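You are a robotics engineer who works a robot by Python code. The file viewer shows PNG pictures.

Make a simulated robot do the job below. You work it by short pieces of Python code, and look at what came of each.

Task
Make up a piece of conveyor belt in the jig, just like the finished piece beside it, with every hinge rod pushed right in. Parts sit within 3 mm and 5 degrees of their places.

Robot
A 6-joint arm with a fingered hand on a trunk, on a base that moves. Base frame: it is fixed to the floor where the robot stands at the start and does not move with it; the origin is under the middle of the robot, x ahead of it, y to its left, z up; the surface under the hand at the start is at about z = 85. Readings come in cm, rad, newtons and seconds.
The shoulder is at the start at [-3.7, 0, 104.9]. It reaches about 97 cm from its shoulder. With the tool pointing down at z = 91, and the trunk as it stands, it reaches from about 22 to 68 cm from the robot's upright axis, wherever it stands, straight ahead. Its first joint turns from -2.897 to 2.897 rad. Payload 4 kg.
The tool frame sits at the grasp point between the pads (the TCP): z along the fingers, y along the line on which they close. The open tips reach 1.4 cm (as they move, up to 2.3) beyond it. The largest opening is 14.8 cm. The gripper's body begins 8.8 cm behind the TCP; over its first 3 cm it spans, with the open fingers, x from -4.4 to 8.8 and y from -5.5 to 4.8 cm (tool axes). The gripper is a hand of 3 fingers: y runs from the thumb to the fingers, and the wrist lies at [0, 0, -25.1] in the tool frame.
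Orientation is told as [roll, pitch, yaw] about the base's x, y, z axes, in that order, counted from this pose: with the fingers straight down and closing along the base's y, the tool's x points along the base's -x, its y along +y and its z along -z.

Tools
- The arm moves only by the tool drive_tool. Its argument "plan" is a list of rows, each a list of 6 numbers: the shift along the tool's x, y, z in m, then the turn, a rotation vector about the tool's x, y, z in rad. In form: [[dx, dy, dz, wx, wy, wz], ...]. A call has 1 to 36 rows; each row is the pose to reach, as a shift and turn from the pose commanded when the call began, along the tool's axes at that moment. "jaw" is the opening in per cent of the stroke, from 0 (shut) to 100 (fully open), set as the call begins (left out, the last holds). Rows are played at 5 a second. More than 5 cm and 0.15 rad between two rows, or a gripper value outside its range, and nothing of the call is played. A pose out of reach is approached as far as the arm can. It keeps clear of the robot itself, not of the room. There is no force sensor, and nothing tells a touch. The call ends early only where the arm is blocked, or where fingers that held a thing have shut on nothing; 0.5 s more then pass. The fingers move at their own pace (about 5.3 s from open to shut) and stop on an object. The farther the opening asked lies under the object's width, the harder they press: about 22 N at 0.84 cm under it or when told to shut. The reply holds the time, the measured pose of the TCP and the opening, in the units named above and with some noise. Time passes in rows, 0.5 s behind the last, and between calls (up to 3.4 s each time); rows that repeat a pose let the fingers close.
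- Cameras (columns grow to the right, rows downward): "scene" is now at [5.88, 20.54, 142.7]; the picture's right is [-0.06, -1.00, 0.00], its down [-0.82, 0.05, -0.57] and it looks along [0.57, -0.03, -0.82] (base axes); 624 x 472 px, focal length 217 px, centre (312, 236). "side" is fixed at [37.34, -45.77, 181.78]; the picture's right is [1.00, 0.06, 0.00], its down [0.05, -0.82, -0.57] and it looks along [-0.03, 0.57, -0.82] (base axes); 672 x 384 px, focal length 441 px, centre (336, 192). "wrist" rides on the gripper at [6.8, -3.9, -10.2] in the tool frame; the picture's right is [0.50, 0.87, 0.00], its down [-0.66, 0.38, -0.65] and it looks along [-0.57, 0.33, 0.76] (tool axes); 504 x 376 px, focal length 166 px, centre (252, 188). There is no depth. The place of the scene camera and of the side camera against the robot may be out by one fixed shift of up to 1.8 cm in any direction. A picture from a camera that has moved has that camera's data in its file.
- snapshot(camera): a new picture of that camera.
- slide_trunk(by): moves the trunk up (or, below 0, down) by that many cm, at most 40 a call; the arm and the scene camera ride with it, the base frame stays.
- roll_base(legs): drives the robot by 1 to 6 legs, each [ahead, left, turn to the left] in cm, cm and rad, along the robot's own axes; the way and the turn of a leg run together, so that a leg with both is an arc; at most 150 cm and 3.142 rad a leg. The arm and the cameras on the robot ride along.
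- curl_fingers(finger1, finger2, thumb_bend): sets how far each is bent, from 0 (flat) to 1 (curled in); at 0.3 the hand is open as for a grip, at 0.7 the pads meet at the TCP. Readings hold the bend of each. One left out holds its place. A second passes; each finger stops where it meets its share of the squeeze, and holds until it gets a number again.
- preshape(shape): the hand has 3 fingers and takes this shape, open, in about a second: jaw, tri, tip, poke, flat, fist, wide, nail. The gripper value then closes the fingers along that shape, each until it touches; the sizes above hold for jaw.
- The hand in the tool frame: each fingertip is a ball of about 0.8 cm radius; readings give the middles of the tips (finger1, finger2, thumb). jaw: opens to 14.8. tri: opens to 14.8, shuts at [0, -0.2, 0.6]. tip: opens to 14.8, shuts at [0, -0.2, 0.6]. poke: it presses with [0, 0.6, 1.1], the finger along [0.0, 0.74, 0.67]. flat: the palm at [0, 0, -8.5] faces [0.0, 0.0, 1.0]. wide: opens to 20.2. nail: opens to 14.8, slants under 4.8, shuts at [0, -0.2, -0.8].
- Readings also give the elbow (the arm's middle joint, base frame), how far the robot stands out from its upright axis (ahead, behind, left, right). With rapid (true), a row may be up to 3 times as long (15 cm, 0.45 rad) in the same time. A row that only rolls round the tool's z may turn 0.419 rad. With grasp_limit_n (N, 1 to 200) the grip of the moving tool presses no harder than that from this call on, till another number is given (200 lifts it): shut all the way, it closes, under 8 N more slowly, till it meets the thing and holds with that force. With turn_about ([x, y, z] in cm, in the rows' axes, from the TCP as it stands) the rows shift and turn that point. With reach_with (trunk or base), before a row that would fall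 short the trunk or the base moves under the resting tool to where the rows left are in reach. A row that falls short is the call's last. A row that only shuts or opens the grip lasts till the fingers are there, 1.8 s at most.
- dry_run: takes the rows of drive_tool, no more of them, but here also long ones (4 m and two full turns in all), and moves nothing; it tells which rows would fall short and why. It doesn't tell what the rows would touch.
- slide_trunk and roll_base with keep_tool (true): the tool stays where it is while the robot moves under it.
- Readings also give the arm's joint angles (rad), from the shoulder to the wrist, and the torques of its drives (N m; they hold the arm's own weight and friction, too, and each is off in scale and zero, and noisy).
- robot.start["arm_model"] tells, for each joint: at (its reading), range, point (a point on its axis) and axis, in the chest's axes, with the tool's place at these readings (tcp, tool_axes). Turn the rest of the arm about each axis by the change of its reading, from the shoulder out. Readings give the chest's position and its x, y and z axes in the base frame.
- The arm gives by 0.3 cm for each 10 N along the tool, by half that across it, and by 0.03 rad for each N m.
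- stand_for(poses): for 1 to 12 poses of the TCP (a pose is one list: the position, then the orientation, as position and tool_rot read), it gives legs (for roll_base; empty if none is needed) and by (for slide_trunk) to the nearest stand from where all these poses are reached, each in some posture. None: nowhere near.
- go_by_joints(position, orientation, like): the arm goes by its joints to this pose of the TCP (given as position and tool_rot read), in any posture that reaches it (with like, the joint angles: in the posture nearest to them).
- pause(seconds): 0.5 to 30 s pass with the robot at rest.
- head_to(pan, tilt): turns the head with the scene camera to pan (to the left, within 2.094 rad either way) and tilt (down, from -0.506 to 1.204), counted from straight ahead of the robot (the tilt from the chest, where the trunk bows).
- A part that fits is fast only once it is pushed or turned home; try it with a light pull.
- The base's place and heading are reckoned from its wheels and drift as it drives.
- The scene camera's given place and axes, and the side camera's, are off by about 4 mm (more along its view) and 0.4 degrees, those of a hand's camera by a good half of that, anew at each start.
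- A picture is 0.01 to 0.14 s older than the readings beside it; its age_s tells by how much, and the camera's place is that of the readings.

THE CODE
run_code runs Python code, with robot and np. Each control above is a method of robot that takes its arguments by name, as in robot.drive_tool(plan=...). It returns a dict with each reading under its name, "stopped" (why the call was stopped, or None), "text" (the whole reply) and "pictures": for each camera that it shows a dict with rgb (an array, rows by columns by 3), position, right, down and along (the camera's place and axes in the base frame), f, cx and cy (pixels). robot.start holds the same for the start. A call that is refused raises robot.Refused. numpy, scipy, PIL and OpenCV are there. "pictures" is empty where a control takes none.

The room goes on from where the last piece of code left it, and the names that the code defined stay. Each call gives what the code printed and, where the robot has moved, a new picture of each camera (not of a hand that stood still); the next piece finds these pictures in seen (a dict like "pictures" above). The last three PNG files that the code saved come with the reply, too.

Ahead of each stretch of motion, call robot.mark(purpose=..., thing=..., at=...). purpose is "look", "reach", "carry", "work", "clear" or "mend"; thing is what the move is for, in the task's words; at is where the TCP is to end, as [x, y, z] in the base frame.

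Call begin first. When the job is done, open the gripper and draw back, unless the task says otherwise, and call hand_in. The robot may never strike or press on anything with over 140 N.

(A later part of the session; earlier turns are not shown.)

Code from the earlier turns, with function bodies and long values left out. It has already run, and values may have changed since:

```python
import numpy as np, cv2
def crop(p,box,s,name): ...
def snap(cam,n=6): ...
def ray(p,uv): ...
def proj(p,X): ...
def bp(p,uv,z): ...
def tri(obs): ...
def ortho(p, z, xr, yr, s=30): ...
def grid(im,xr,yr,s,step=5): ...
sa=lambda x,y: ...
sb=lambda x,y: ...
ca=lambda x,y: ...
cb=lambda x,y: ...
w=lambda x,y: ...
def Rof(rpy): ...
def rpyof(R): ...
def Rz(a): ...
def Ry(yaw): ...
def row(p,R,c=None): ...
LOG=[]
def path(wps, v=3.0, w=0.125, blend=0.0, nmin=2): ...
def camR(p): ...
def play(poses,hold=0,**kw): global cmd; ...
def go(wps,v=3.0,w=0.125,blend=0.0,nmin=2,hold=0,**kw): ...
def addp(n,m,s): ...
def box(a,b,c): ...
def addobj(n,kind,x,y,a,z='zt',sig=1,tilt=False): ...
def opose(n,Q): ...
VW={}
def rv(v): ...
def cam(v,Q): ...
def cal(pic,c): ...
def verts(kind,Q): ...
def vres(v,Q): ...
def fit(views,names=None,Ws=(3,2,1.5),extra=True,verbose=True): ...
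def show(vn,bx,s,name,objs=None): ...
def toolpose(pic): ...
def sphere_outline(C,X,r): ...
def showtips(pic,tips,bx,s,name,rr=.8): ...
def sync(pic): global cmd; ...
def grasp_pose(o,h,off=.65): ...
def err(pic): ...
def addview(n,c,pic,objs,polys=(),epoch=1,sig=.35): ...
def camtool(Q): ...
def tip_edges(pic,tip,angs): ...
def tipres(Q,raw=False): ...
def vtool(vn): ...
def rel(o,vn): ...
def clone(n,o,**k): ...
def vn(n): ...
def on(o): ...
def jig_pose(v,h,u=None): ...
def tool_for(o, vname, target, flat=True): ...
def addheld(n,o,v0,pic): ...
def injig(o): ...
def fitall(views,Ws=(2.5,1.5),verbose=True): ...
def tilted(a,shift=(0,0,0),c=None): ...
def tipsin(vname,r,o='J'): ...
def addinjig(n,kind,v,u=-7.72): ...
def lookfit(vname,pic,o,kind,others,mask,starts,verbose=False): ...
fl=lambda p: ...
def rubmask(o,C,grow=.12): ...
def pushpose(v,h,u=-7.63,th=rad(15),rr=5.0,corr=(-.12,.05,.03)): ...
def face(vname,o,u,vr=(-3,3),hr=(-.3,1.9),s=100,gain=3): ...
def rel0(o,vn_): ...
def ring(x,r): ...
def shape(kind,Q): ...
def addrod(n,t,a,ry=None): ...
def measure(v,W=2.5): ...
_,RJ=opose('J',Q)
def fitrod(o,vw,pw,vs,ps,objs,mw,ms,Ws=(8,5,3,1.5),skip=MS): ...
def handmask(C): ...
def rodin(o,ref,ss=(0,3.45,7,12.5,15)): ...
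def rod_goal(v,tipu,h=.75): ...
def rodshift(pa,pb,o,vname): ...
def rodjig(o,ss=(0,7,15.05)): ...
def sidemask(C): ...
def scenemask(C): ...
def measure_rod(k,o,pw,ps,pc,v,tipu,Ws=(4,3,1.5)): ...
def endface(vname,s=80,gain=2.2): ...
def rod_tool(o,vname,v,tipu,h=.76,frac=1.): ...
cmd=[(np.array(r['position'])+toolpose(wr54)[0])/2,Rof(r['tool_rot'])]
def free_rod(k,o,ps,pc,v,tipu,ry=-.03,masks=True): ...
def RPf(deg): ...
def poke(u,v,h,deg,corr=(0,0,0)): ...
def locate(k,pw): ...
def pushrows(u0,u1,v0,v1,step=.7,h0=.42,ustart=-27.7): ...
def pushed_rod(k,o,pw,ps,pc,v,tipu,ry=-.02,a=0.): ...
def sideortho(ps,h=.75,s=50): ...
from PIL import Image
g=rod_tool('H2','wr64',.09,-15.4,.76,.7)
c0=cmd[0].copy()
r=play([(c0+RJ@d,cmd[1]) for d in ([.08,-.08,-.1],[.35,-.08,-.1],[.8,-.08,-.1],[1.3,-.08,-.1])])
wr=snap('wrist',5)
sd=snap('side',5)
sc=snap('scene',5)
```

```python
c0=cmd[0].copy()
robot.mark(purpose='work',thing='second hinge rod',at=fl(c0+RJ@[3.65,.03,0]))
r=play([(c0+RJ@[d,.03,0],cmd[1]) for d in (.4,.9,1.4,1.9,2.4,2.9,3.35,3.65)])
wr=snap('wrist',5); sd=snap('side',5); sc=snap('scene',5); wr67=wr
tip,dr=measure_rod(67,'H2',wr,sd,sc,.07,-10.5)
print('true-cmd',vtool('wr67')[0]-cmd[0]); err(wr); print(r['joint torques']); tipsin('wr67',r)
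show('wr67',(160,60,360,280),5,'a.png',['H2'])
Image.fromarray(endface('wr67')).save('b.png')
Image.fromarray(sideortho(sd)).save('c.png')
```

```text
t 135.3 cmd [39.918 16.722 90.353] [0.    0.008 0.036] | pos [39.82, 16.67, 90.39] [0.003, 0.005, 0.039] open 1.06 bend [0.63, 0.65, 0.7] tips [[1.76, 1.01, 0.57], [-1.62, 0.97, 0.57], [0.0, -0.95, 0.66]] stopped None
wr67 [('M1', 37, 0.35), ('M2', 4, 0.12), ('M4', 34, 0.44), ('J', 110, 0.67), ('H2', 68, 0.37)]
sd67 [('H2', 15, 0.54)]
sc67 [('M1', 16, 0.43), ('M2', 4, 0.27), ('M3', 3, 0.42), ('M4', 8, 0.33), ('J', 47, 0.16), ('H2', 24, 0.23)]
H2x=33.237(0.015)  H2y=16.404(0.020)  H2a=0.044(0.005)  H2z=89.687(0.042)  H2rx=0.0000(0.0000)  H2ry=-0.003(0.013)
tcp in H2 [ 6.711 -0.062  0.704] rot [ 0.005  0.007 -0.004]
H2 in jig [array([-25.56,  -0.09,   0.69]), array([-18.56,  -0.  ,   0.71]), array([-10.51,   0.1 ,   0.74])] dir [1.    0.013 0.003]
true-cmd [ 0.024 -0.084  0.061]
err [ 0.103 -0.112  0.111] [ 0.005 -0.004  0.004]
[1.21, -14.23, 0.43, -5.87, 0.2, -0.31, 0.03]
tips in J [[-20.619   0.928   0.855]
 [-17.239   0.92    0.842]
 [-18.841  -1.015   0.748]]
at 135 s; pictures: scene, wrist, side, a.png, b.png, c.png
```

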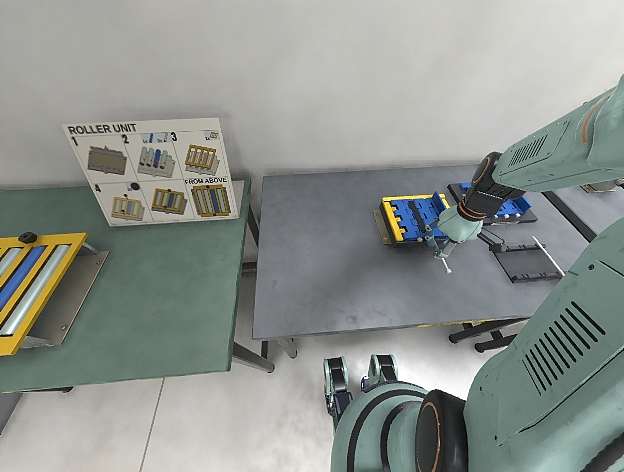

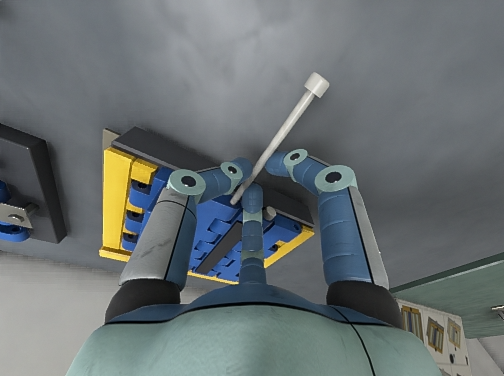

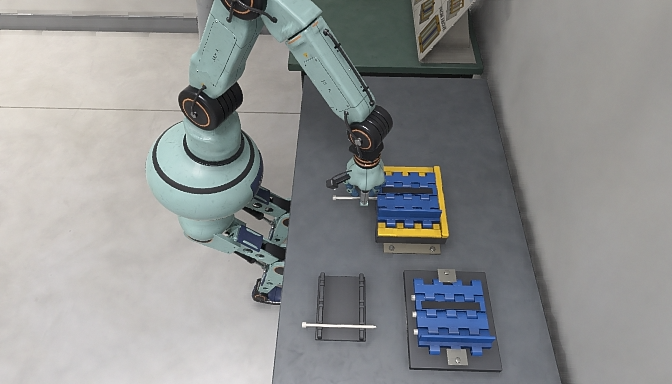

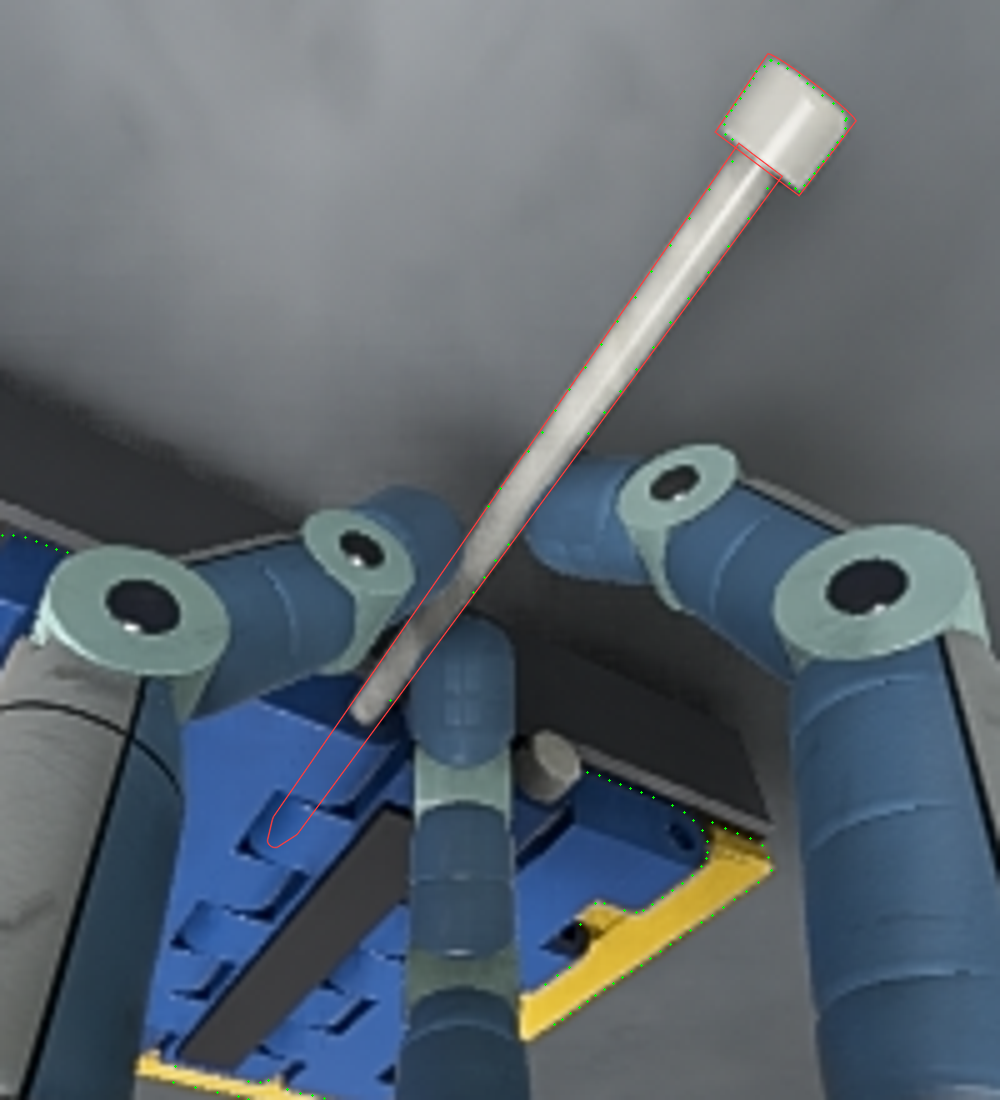

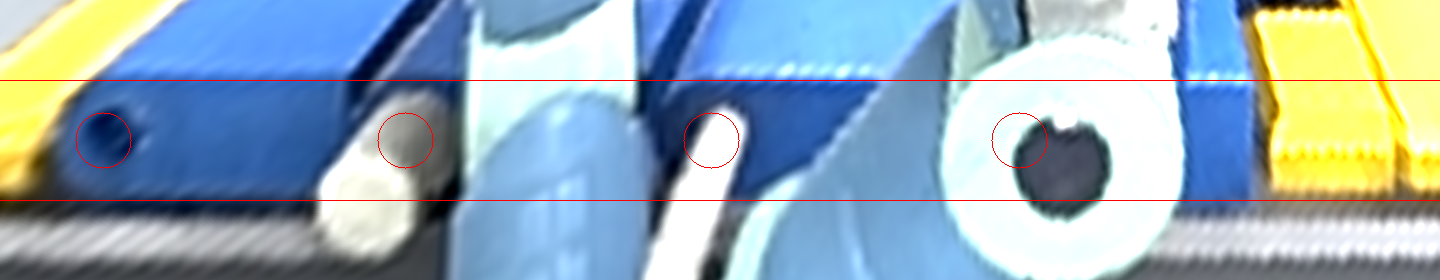

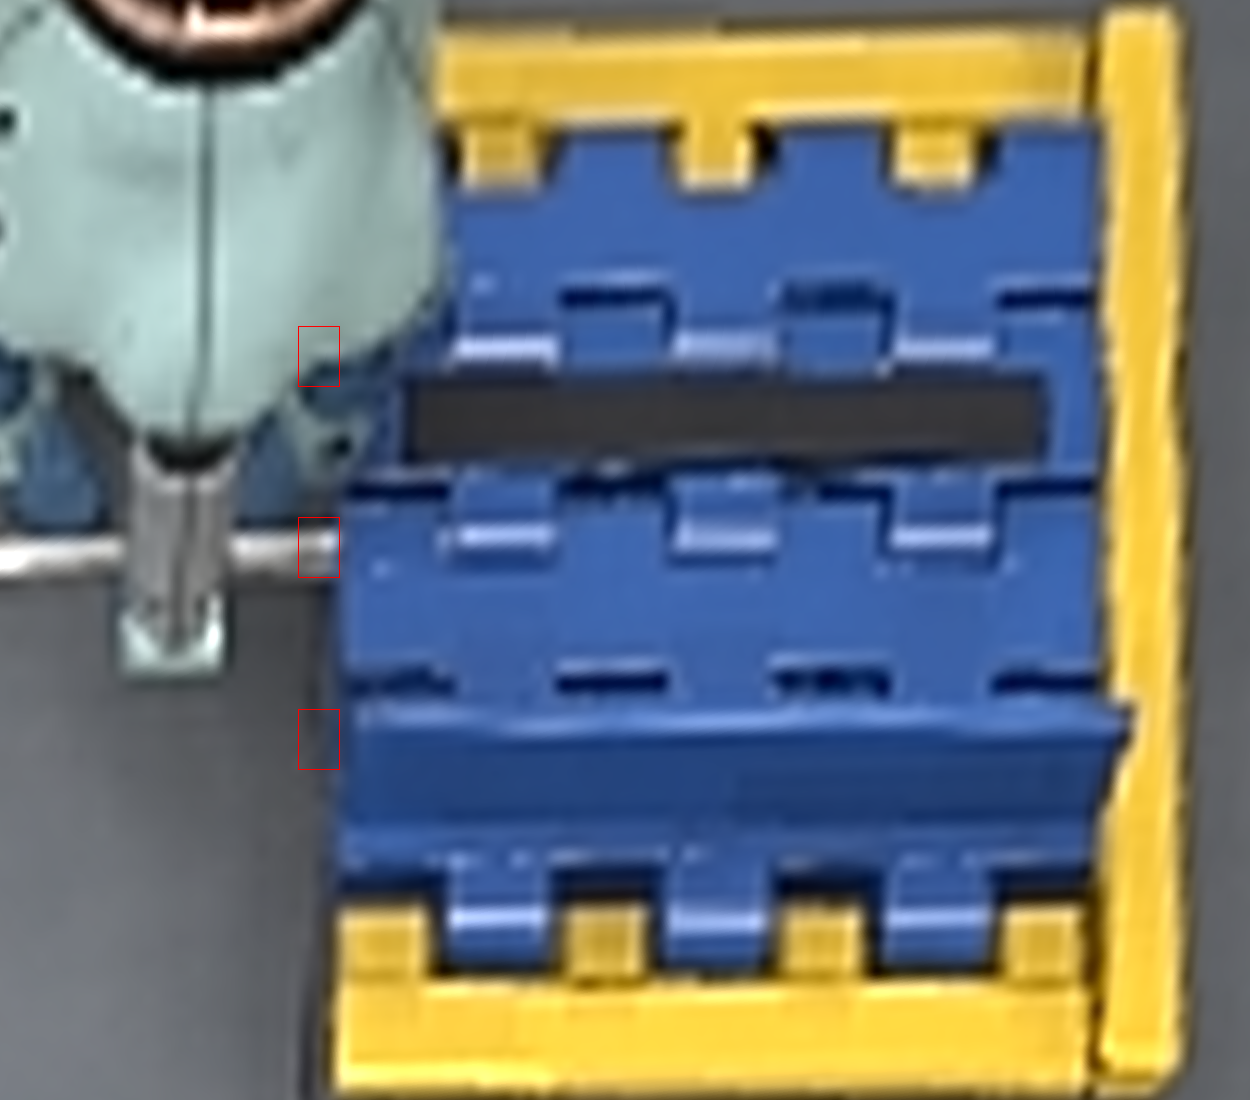

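```python
def release_and_behind(thing,v,uh,hh=.36,deg=12):
    rel_=[(cmd[0]+d,cmd[1]) for d in ([0,0,0],[0,.05,0],[0,.2,.1],[-.1,.25,1],[-.5,.25,2.2])]
    wps=[poke(uh-.3,v,3.0,deg-2),poke(uh-1.6,v,2.0,deg),poke(uh-1.35,v,hh,deg)]
    d=robot.dry_run(plan=[[float(a) for a in row(p,R)] for p,R in rel_+wps]); print(d['text'][:300])
    if not d['text'].startswith('every row'): return None
    robot.mark(purpose='clear',thing=thing,at=fl(rel_[-1][0]))
    r=play(rel_,jaw=17)
    robot.mark(purpose='reach',thing='head of the '+thing,at=fl(wps[-1][0]))
    return go(wps,v=2.,blend=.4,jaw=0,grasp_limit_n=200)
r=release_and_behind('second hinge rod',-.03,-26.38)
if r:
    wr=snap('wrist',5); sd=snap('side',5); sc=snap('scene',5); wr68=wr
    locate(68,wr); pushed_rod(68,'H2',wr,sd,sc,.05,-10.5,ry=-.03)
    print(r['joint angles'],r['joint torques'])
    show('sd68',(300,160,400,230),7,'c1.png',['H2']); show('sc68',(410,220,510,290),7,'c2.png',['H2'])
    Image.fromarray(np.concatenate([np.array(Image.open(n)) for n in ('c1.png','c2.png')],1)).save('c.png')
    show('wr68',(160,120,340,270),6,'a.png',['H2']); Image.fromarray(sideortho(sd)).save('b.png')
```

```text
every row is in reach
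fingertips at the last pose, as now bent (base frame): [[28.7, 16.9, 88.8], [31.9, 16.9, 89.6], [30.4, 15.0, 89.2]]
t 136.8 cmd [39.418 16.972 92.553] [0.    0.008 0.036] | pos [39.33, 16.99, 92.55] [0.003, 0.005, 0.039] open 2.67 bend [0.63, 0.62, 0.63] tips [[1.81, 1.09, 0.66], [-1.99, 1.12, 0.61], [0.01, -2.1, 0.58]] stopped None
t 138.8 cmd [30.255 15.975 89.851] [-0.    -0.209  0.031] | pos [30.31, 15.94, 89.64] [-0.003, -0.206, 0.032] open 0.0 bend [0.7, 0.7, 0.7] tips [[0.64, 0.43, 0.66], [-0.74, 0.39, 0.75], [-0.04, -0.59, 0.7]] stopped None
tips in J [[-28.985  -0.026  -0.039]
 [-27.617  -0.065   0.157]
 [-28.311  -1.045   0.063]]
true-cmd [ 0.056 -0.023 -0.111]
sc68 [('M1', 16, 0.48), ('M2', 5, 0.32), ('M3', 4, 0.3), ('M4', 31, 0.35), ('J', 72, 0.2), ('H2', 40, 0.26)]
sd68 [('H2', 63, 0.32)]
H2x=33.201(0.061)  H2y=16.235(0.033)  H2a=0.052(0.005)  H2z=89.446(0.048)  H2rx=-0.0000(0.0000)  H2ry=-0.029(0.007)
H2 in jig [array([-26.42,  -0.28,   0.42]), array([-25.6 ,  -0.26,   0.45]), array([-15.3 ,  -0.05,   0.75])] dir [0.999 0.021 0.029]
[0.686, -0.009, 0.0, 2.45, 0.572, 0.463, -2.772] [1.53, -9.46, 0.18, -4.47, 0.03, -0.04, -0.02]
at 139 s; pictures: scene, wrist, side, c.png, a.png, b.png
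```

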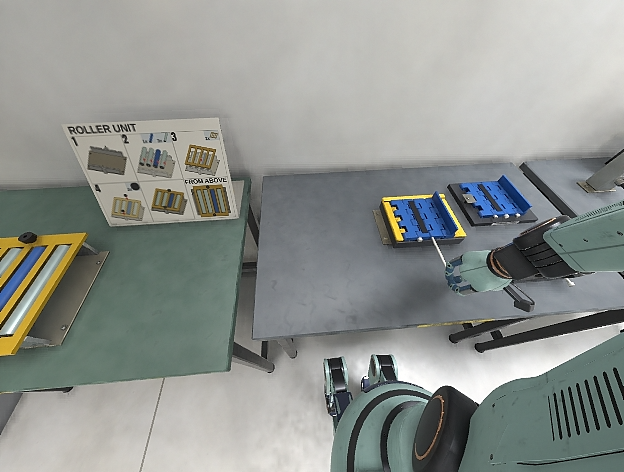

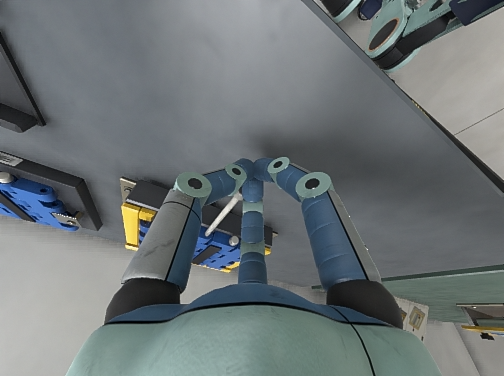

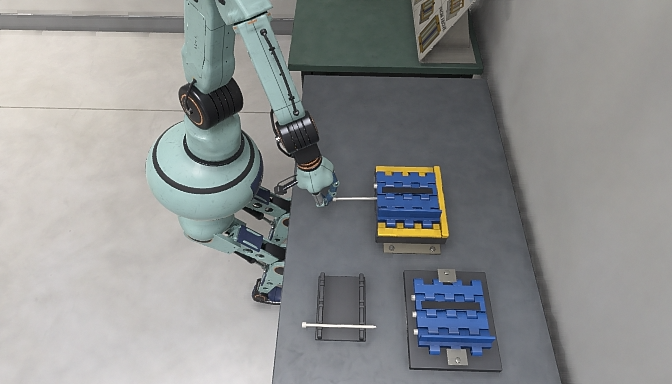

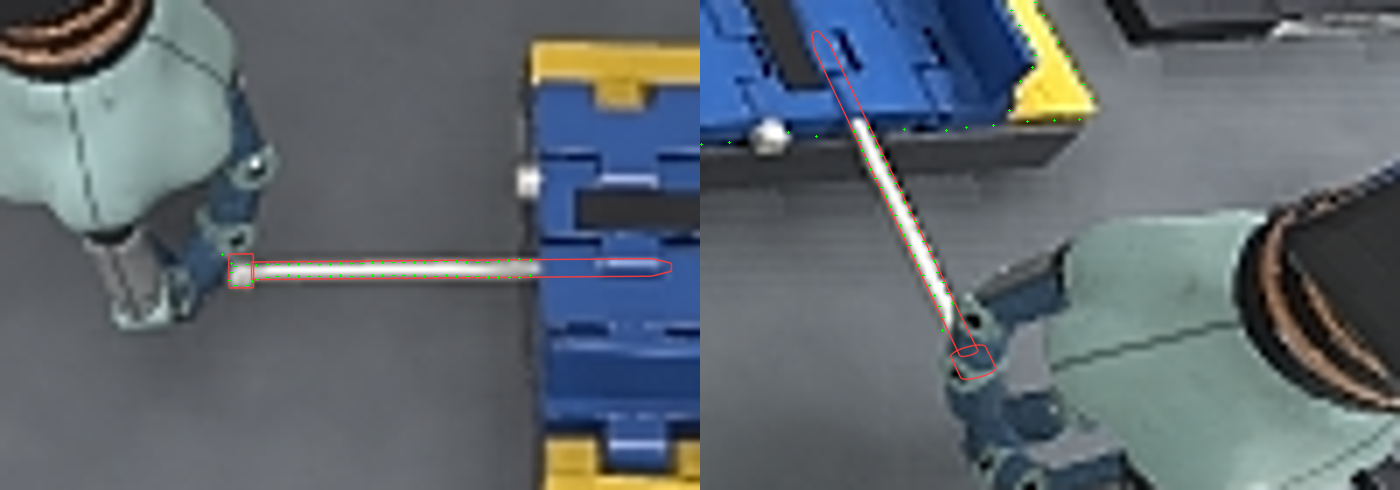

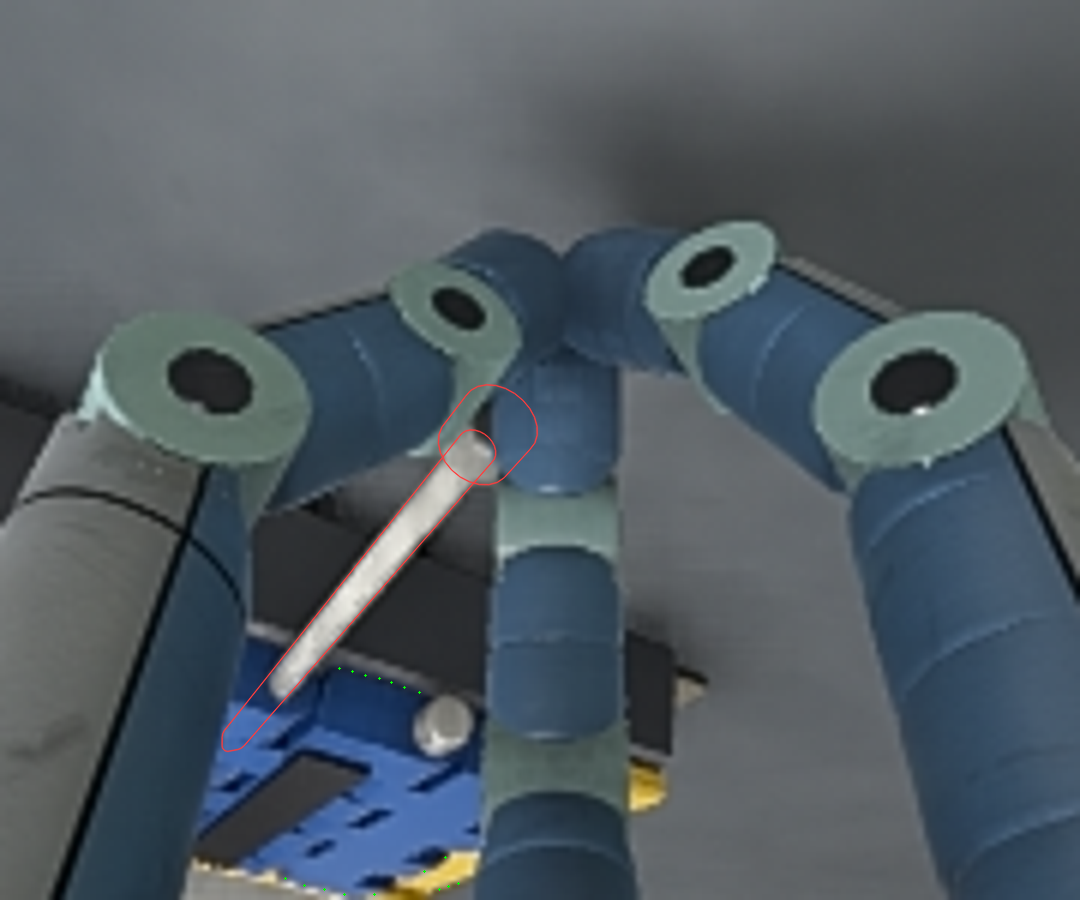

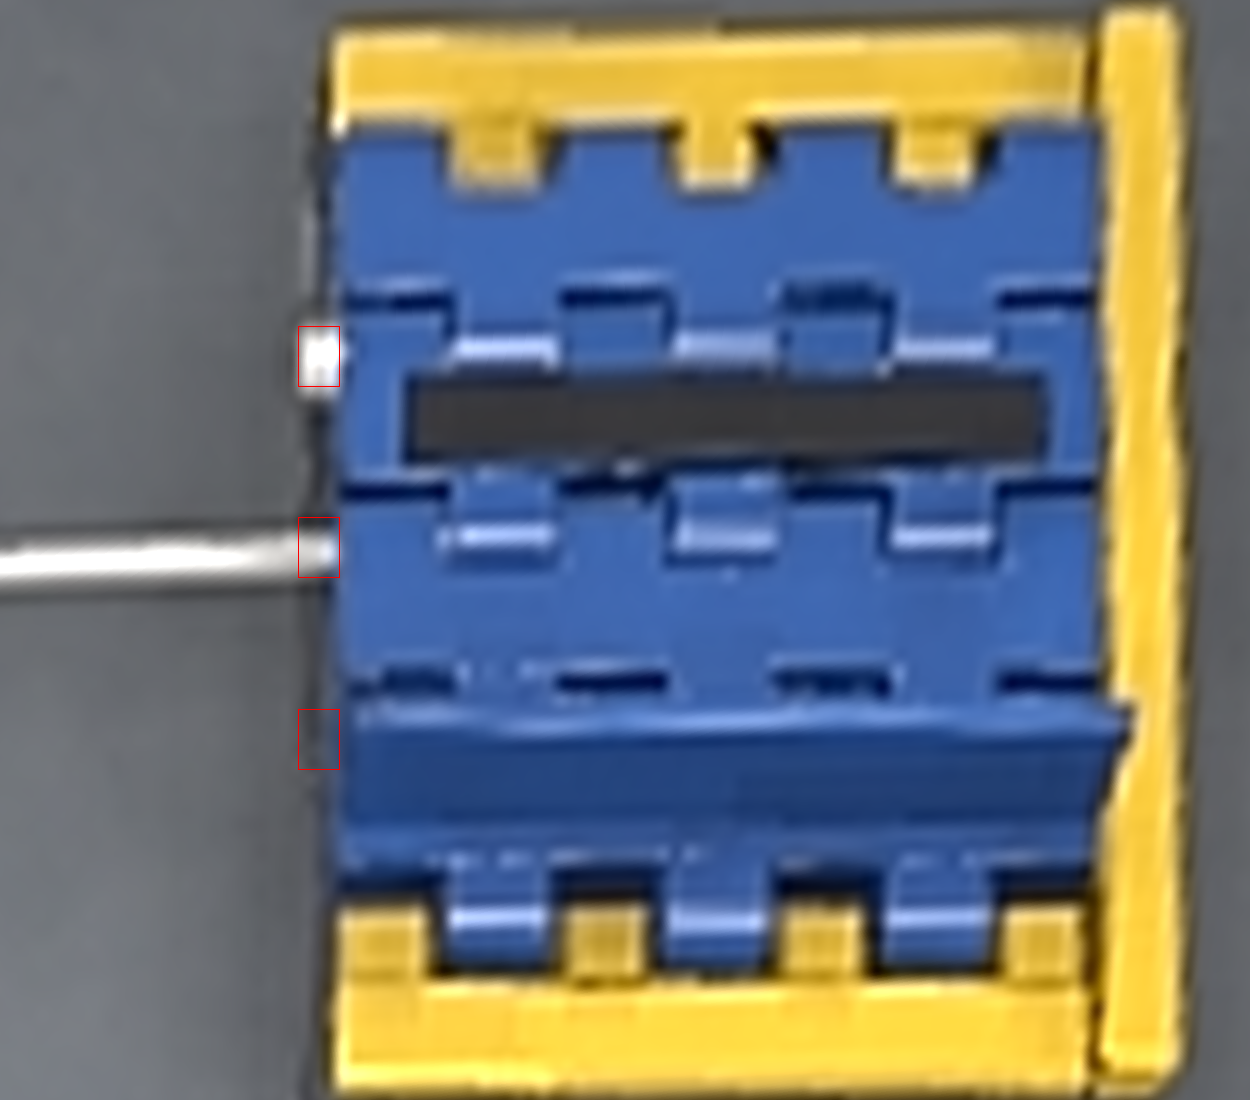

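```python
ps=[poke(-27.45,-.2,.55,12)]+pushrows(-27.45,-21.5,-.2,-.02,h0=.55,ustart=-27.3)
robot.mark(purpose='work',thing='second hinge rod',at=fl(poke(-16.4,.02,.76,21)[0]))
r=play(ps)
wr=snap('wrist',5); sd=snap('side',5); sc=snap('scene',5); wr69=wr
locate(69,wr); pushed_rod(69,'H2',wr,sd,sc,.05,-21.5+1+.82+15.05,ry=-.01)
print(r['joint torques'])
show('sd69',(300,160,400,230),7,'c1.png',['H2']); show('sc69',(410,220,510,290),7,'c2.png',['H2'])
Image.fromarray(np.concatenate([np.array(Image.open(n)) for n in ('c1.png','c2.png')],1)).save('c.png')
show('wr69',(160,120,340,270),6,'a.png',['H2']); Image.fromarray(sideortho(sd)).save('b.png')
```

```text
t 141.3 cmd [36.425 16.177 90.141] [-0.    -0.34   0.031] | pos [36.21, 16.45, 90.09] [0.001, -0.339, 0.033] open 0.0 bend [0.7, 0.71, 0.7] tips [[0.69, 0.4, 0.56], [-0.22, 0.64, 0.47], [-0.02, -0.27, 0.57]] stopped None
tips in J [[-23.033   0.221   0.401]
 [-22.205   0.461   0.788]
 [-22.359  -0.449   0.626]]
true-cmd [-0.199  0.234  0.018]
sc69 [('M1', 16, 0.51), ('M2', 5, 0.59), ('M3', 4, 0.3), ('M4', 27, 0.37), ('J', 67, 0.13), ('H2', 12, 0.34)]
sd69 [('H2', 29, 0.41)]
H2x=39.111(0.086)  H2y=16.363(0.051)  H2a=0.039(0.014)  H2z=89.377(0.072)  H2rx=-0.0000(0.0000)  H2ry=-0.103(0.017)
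H2 in jig [array([-20.5 ,  -0.32,   0.29]), array([-19.69,  -0.32,   0.38]), array([-15.28,  -0.28,   0.83])] dir [0.995 0.008 0.103]
[1.36, -10.46, 0.2, -7.37, 0.48, -1.3, 0.01]
at 141 s; pictures: scene, wrist, side, c.png, a.png, b.png
```

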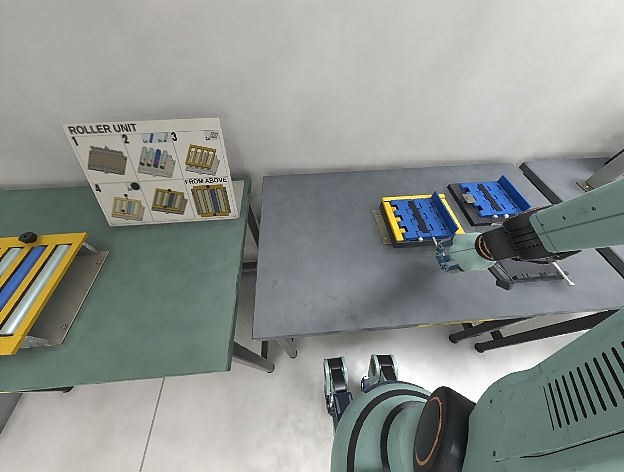

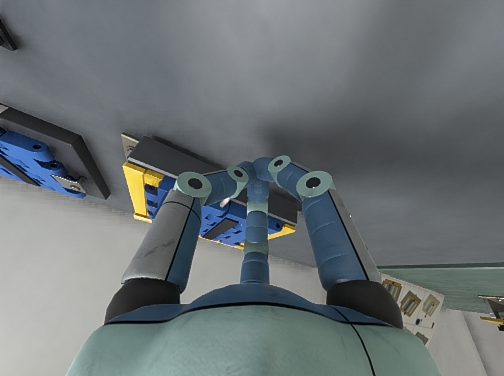

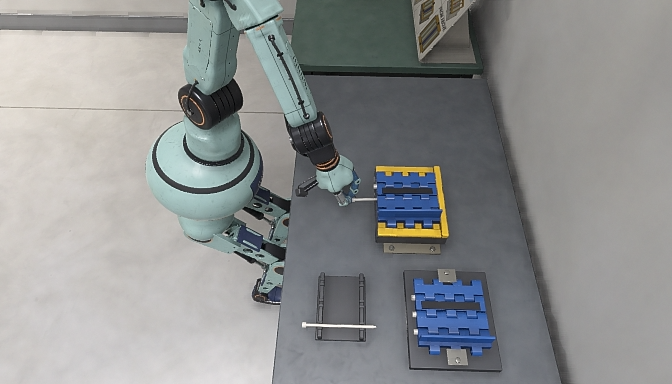

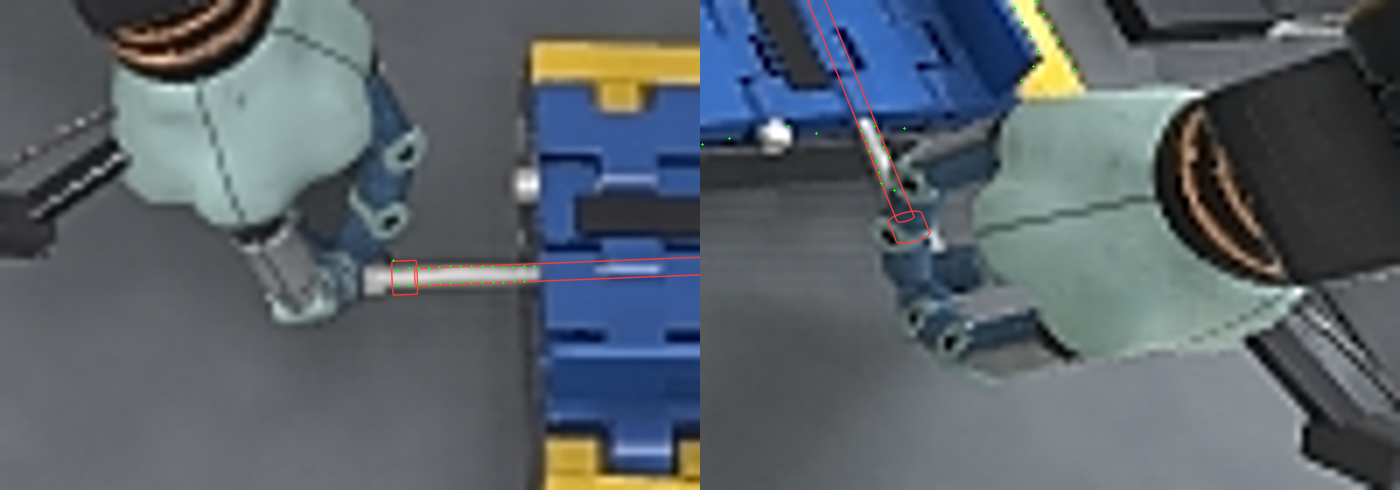

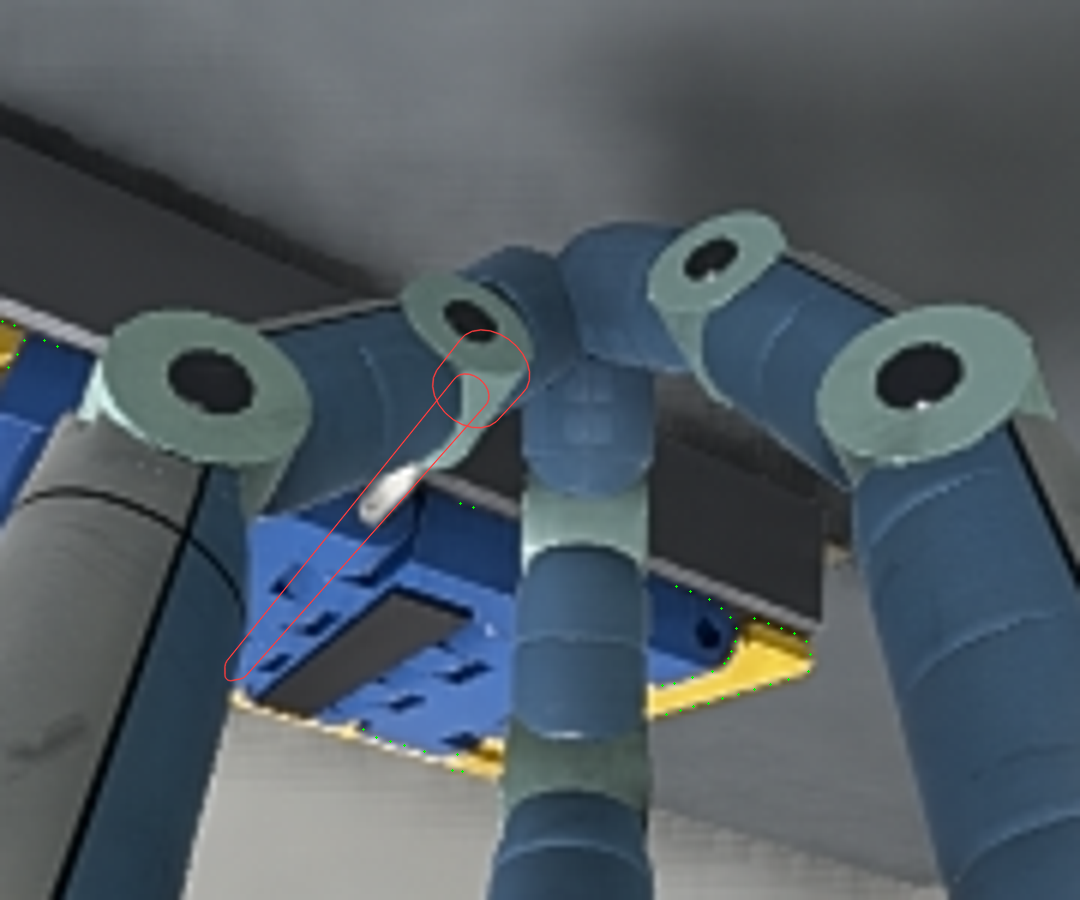

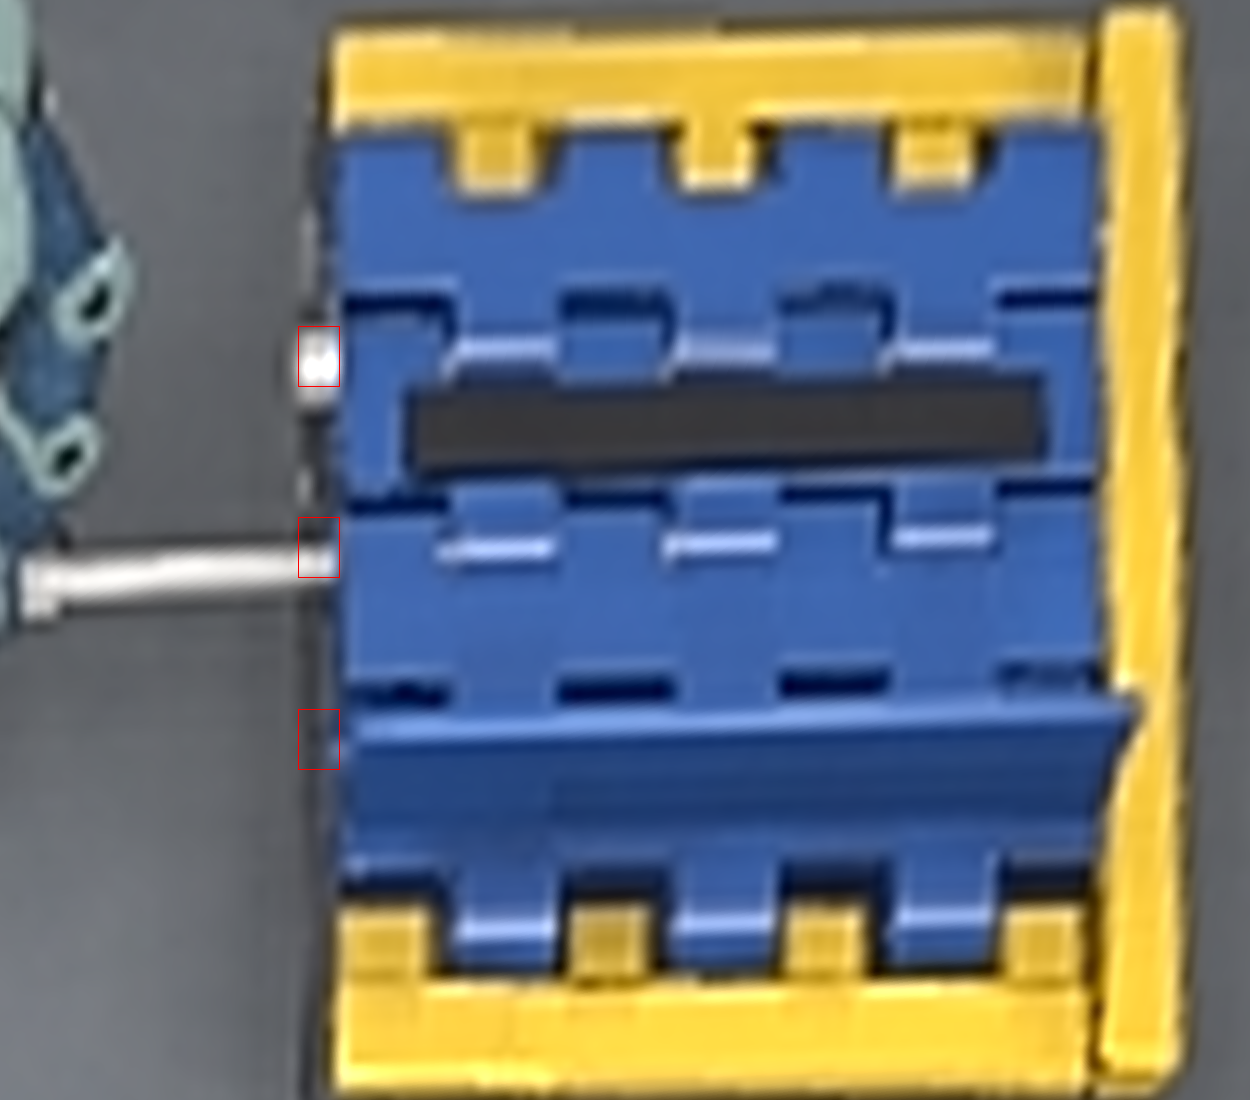

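```python
a=np.concatenate([np.uint8(VW[n]['pic']['rgb'][185:255,375:475]) for n in ('sc68','sc69')],0)
Image.fromarray(a).resize((900,1260),Image.BICUBIC).save('a.png')
a=np.concatenate([np.uint8(VW[n]['pic']['rgb'][160:245,335:455]) for n in ('sd68','sd69')],0)
Image.fromarray(a).resize((960,1360),Image.BICUBIC).save('b.png')
pushed_rod(69,'H2',wr,sd,sc,-.2,-5.7,ry=-.0,a=.03)
Image.fromarray(endface('wr69')).save('c.png')
for c,rr in LOG[-6:]: print(np.round(c[0],2),rr['joint angles'],rr['joint torques'])
```

```text
sc69 [('M1', 16, 0.51), ('M2', 5, 0.59), ('M3', 4, 0.3), ('M4', 27, 0.37), ('J', 67, 0.13), ('H2', 11, 0.35)]
sd69 [('H2', 35, 0.23)]
H2x=38.037(0.056)  H2y=16.168(0.108)  H2a=0.072(0.025)  H2z=89.542(0.156)  H2rx=-0.0000(0.0000)  H2ry=-0.036(0.037)
H2 in jig [array([-21.59,  -0.51,   0.51]), array([-20.77,  -0.48,   0.54]), array([-15.27,  -0.25,   0.74])] dir [0.999 0.041 0.036]
[34.97 16.62 90.45] [0.501, 0.115, 0.0, 2.189, 0.134, 0.693, -2.206] [1.11, -11.97, 0.23, -5.23, 0.04, 0.02, 0.02]
[36.27 16.58 90.35] [0.487, 0.138, 0.0, 2.152, 0.129, 0.703, -2.185] [1.51, -12.57, 0.25, -5.31, 0.09, -0.04, -0.02]
[39.92 16.72 90.35] [0.445, 0.201, 0.0, 2.044, 0.115, 0.744, -2.129] [1.21, -14.23, 0.43, -5.87, 0.2, -0.31, 0.03]
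[39.42 16.97 92.55] [0.449, 0.148, 0.0, 2.046, 0.11, 0.794, -2.126] [1.41, -13.36, 0.27, -5.86, -0.06, 0.03, 0.02]
[30.26 15.98 89.85] [0.686, -0.009, 0.0, 2.45, 0.572, 0.463, -2.772] [1.53, -9.46, 0.18, -4.47, 0.03, -0.04, -0.02]
[36.43 16.18 90.14] [0.62, 0.042, 0.0, 2.388, 0.838, 0.408, -2.948] [1.36, -10.46, 0.2, -7.37, 0.48, -1.3, 0.01]
at 141 s; pictures: a.png, b.png, c.png
```

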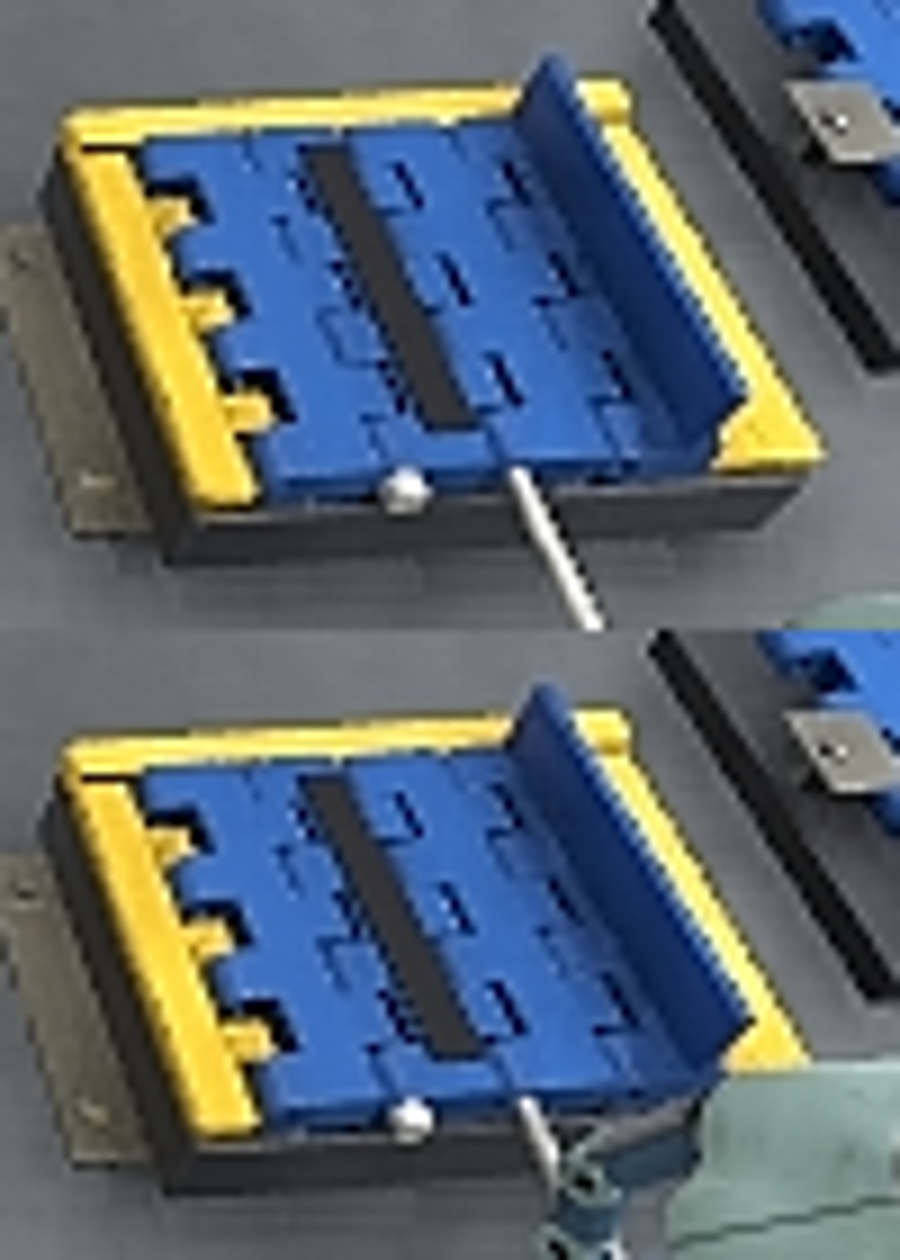

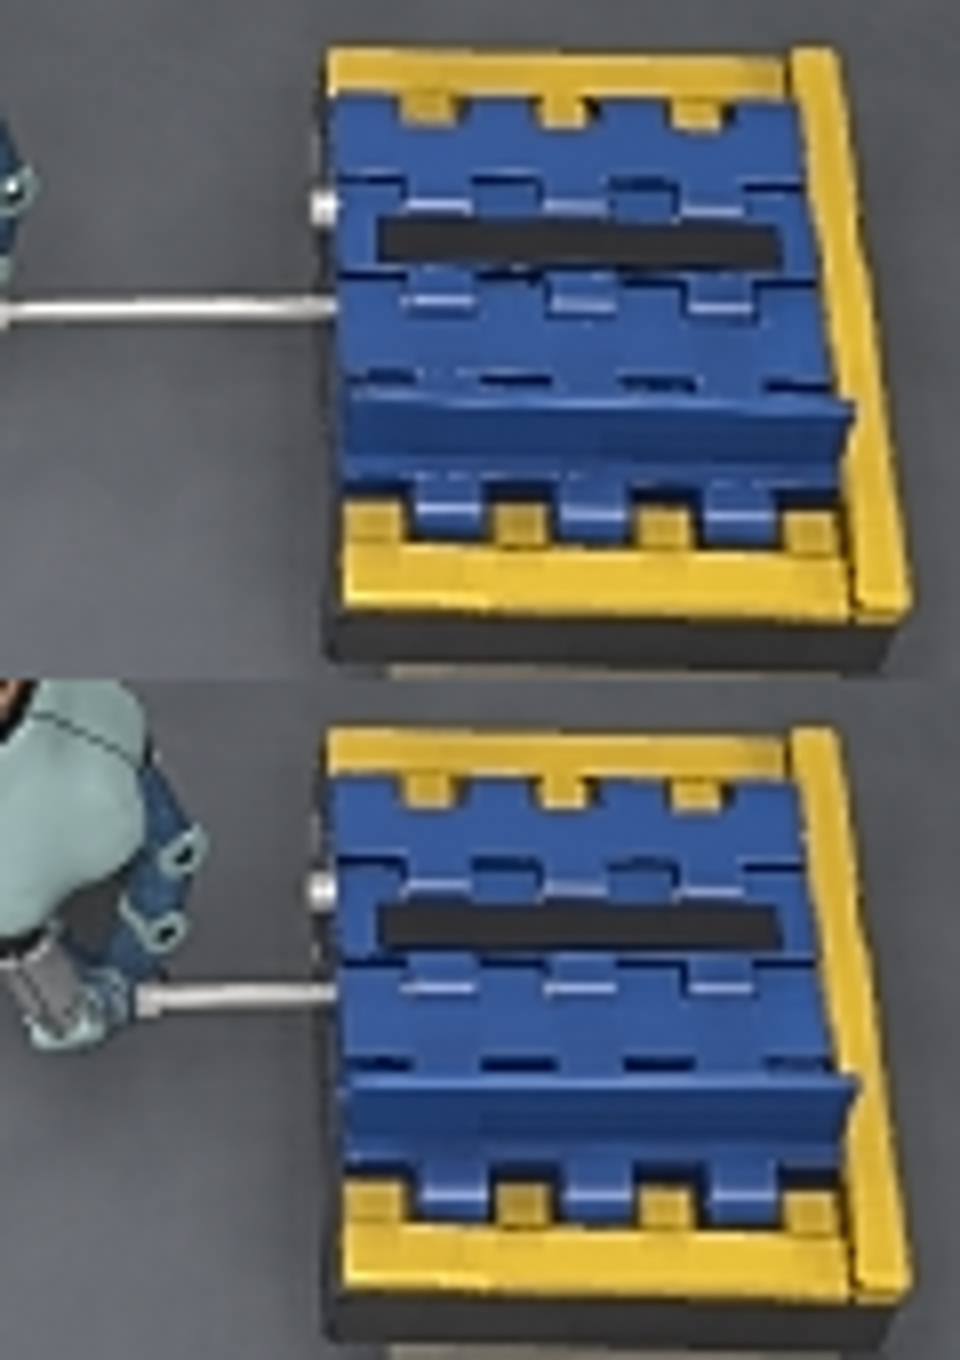

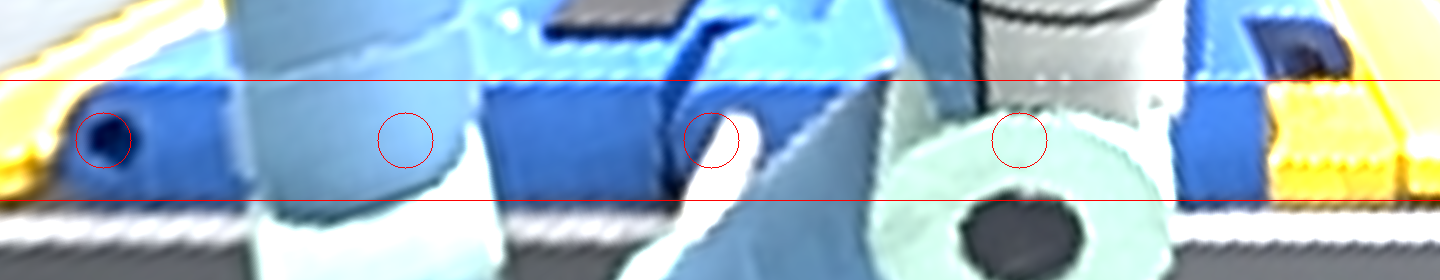

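```python
print(robot.start['arm_model']['joints'][-1] if 'joints' in robot.start['arm_model'] else robot.start['arm_model'].keys())
ps=[poke(-21.5,.25,.8,19.3),poke(-21.35,.5,.85,19),poke(-21.0,.58,.88,18.5),poke(-20.5,.58,.88,18),poke(-20.0,.58,.88,18)]
d=robot.dry_run(plan=[[float(a) for a in row(p,R)] for p,R in ps+[poke(-18,.58,.88,19),poke(-16,.58,.88,20)]]); print(d['text'][:300])
if d['text'].startswith('every row'):
    robot.mark(purpose='work',thing='second hinge rod',at=fl(poke(-16.3,.5,.85,20)[0]))
    r=play(ps)
    wr=snap('wrist',5); sd=snap('side',5); sc=snap('scene',5)
    locate(70,wr); pushed_rod(70,'H2',wr,sd,sc,.05,-20+.7+.82+15.05,ry=-.01)
    print(r['joint angles'],r['joint torques'])
    show('sd70',(300,160,400,230),7,'c1.png',['H2']); show('sc70',(410,220,510,290),7,'c2.png',['H2'])
    Image.fromarray(np.concatenate([np.array(Image.open(n)) for n in ('c1.png','c2.png')],1)).save('c.png')
    show('wr70',(160,120,340,270),6,'a.png',['H2']); Image.fromarray(sideortho(sd)).save('b.png')
```

```text
dict_keys(['at', 'range', 'point', 'axis', 'slides', 'tcp', 'tool_axes'])
every row is in reach
fingertips at the last pose, as now bent (base frame): [[41.4, 17.3, 89.4], [42.2, 17.6, 89.8], [42.1, 16.6, 89.8]]
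t 142.8 cmd [37.916 16.823 90.283] [-0.    -0.314  0.031] | pos [37.91, 16.8, 90.21] [0.002, -0.318, 0.031] open 0.0 bend [0.69, 0.71, 0.7] tips [[0.72, 0.28, 0.7], [-0.38, 0.61, 0.59], [0.09, -0.52, 0.57]] stopped None
tips in J [[-21.36    0.413   0.374]
 [-20.349   0.742   0.822]
 [-20.802  -0.387   0.692]]
true-cmd [-0.025 -0.05  -0.019]
sc70 [('M1', 16, 0.51), ('M2', 5, 0.58), ('M3', 3, 0.33), ('M4', 23, 0.34), ('J', 64, 0.15), ('H2', 1, 0.01)]
sd70 [('H2', 28, 0.16)]
H2x=39.869(0.041)  H2y=16.345(0.142)  H2a=0.075(0.042)  H2z=89.680(0.208)  H2rx=-0.0000(0.0000)  H2ry=-0.012(0.059)
H2 in jig [array([-19.75,  -0.39,   0.67]), array([-18.93,  -0.36,   0.68]), array([-15.7 ,  -0.22,   0.72])] dir [0.999 0.044 0.012]
[0.572, 0.063, 0.0, 2.337, 0.721, 0.414, -2.791] [1.58, -11.92, 0.39, -5.13, 0.21, -0.38, -0.06]
at 143 s; pictures: scene, wrist, side, c.png, a.png, b.png
```

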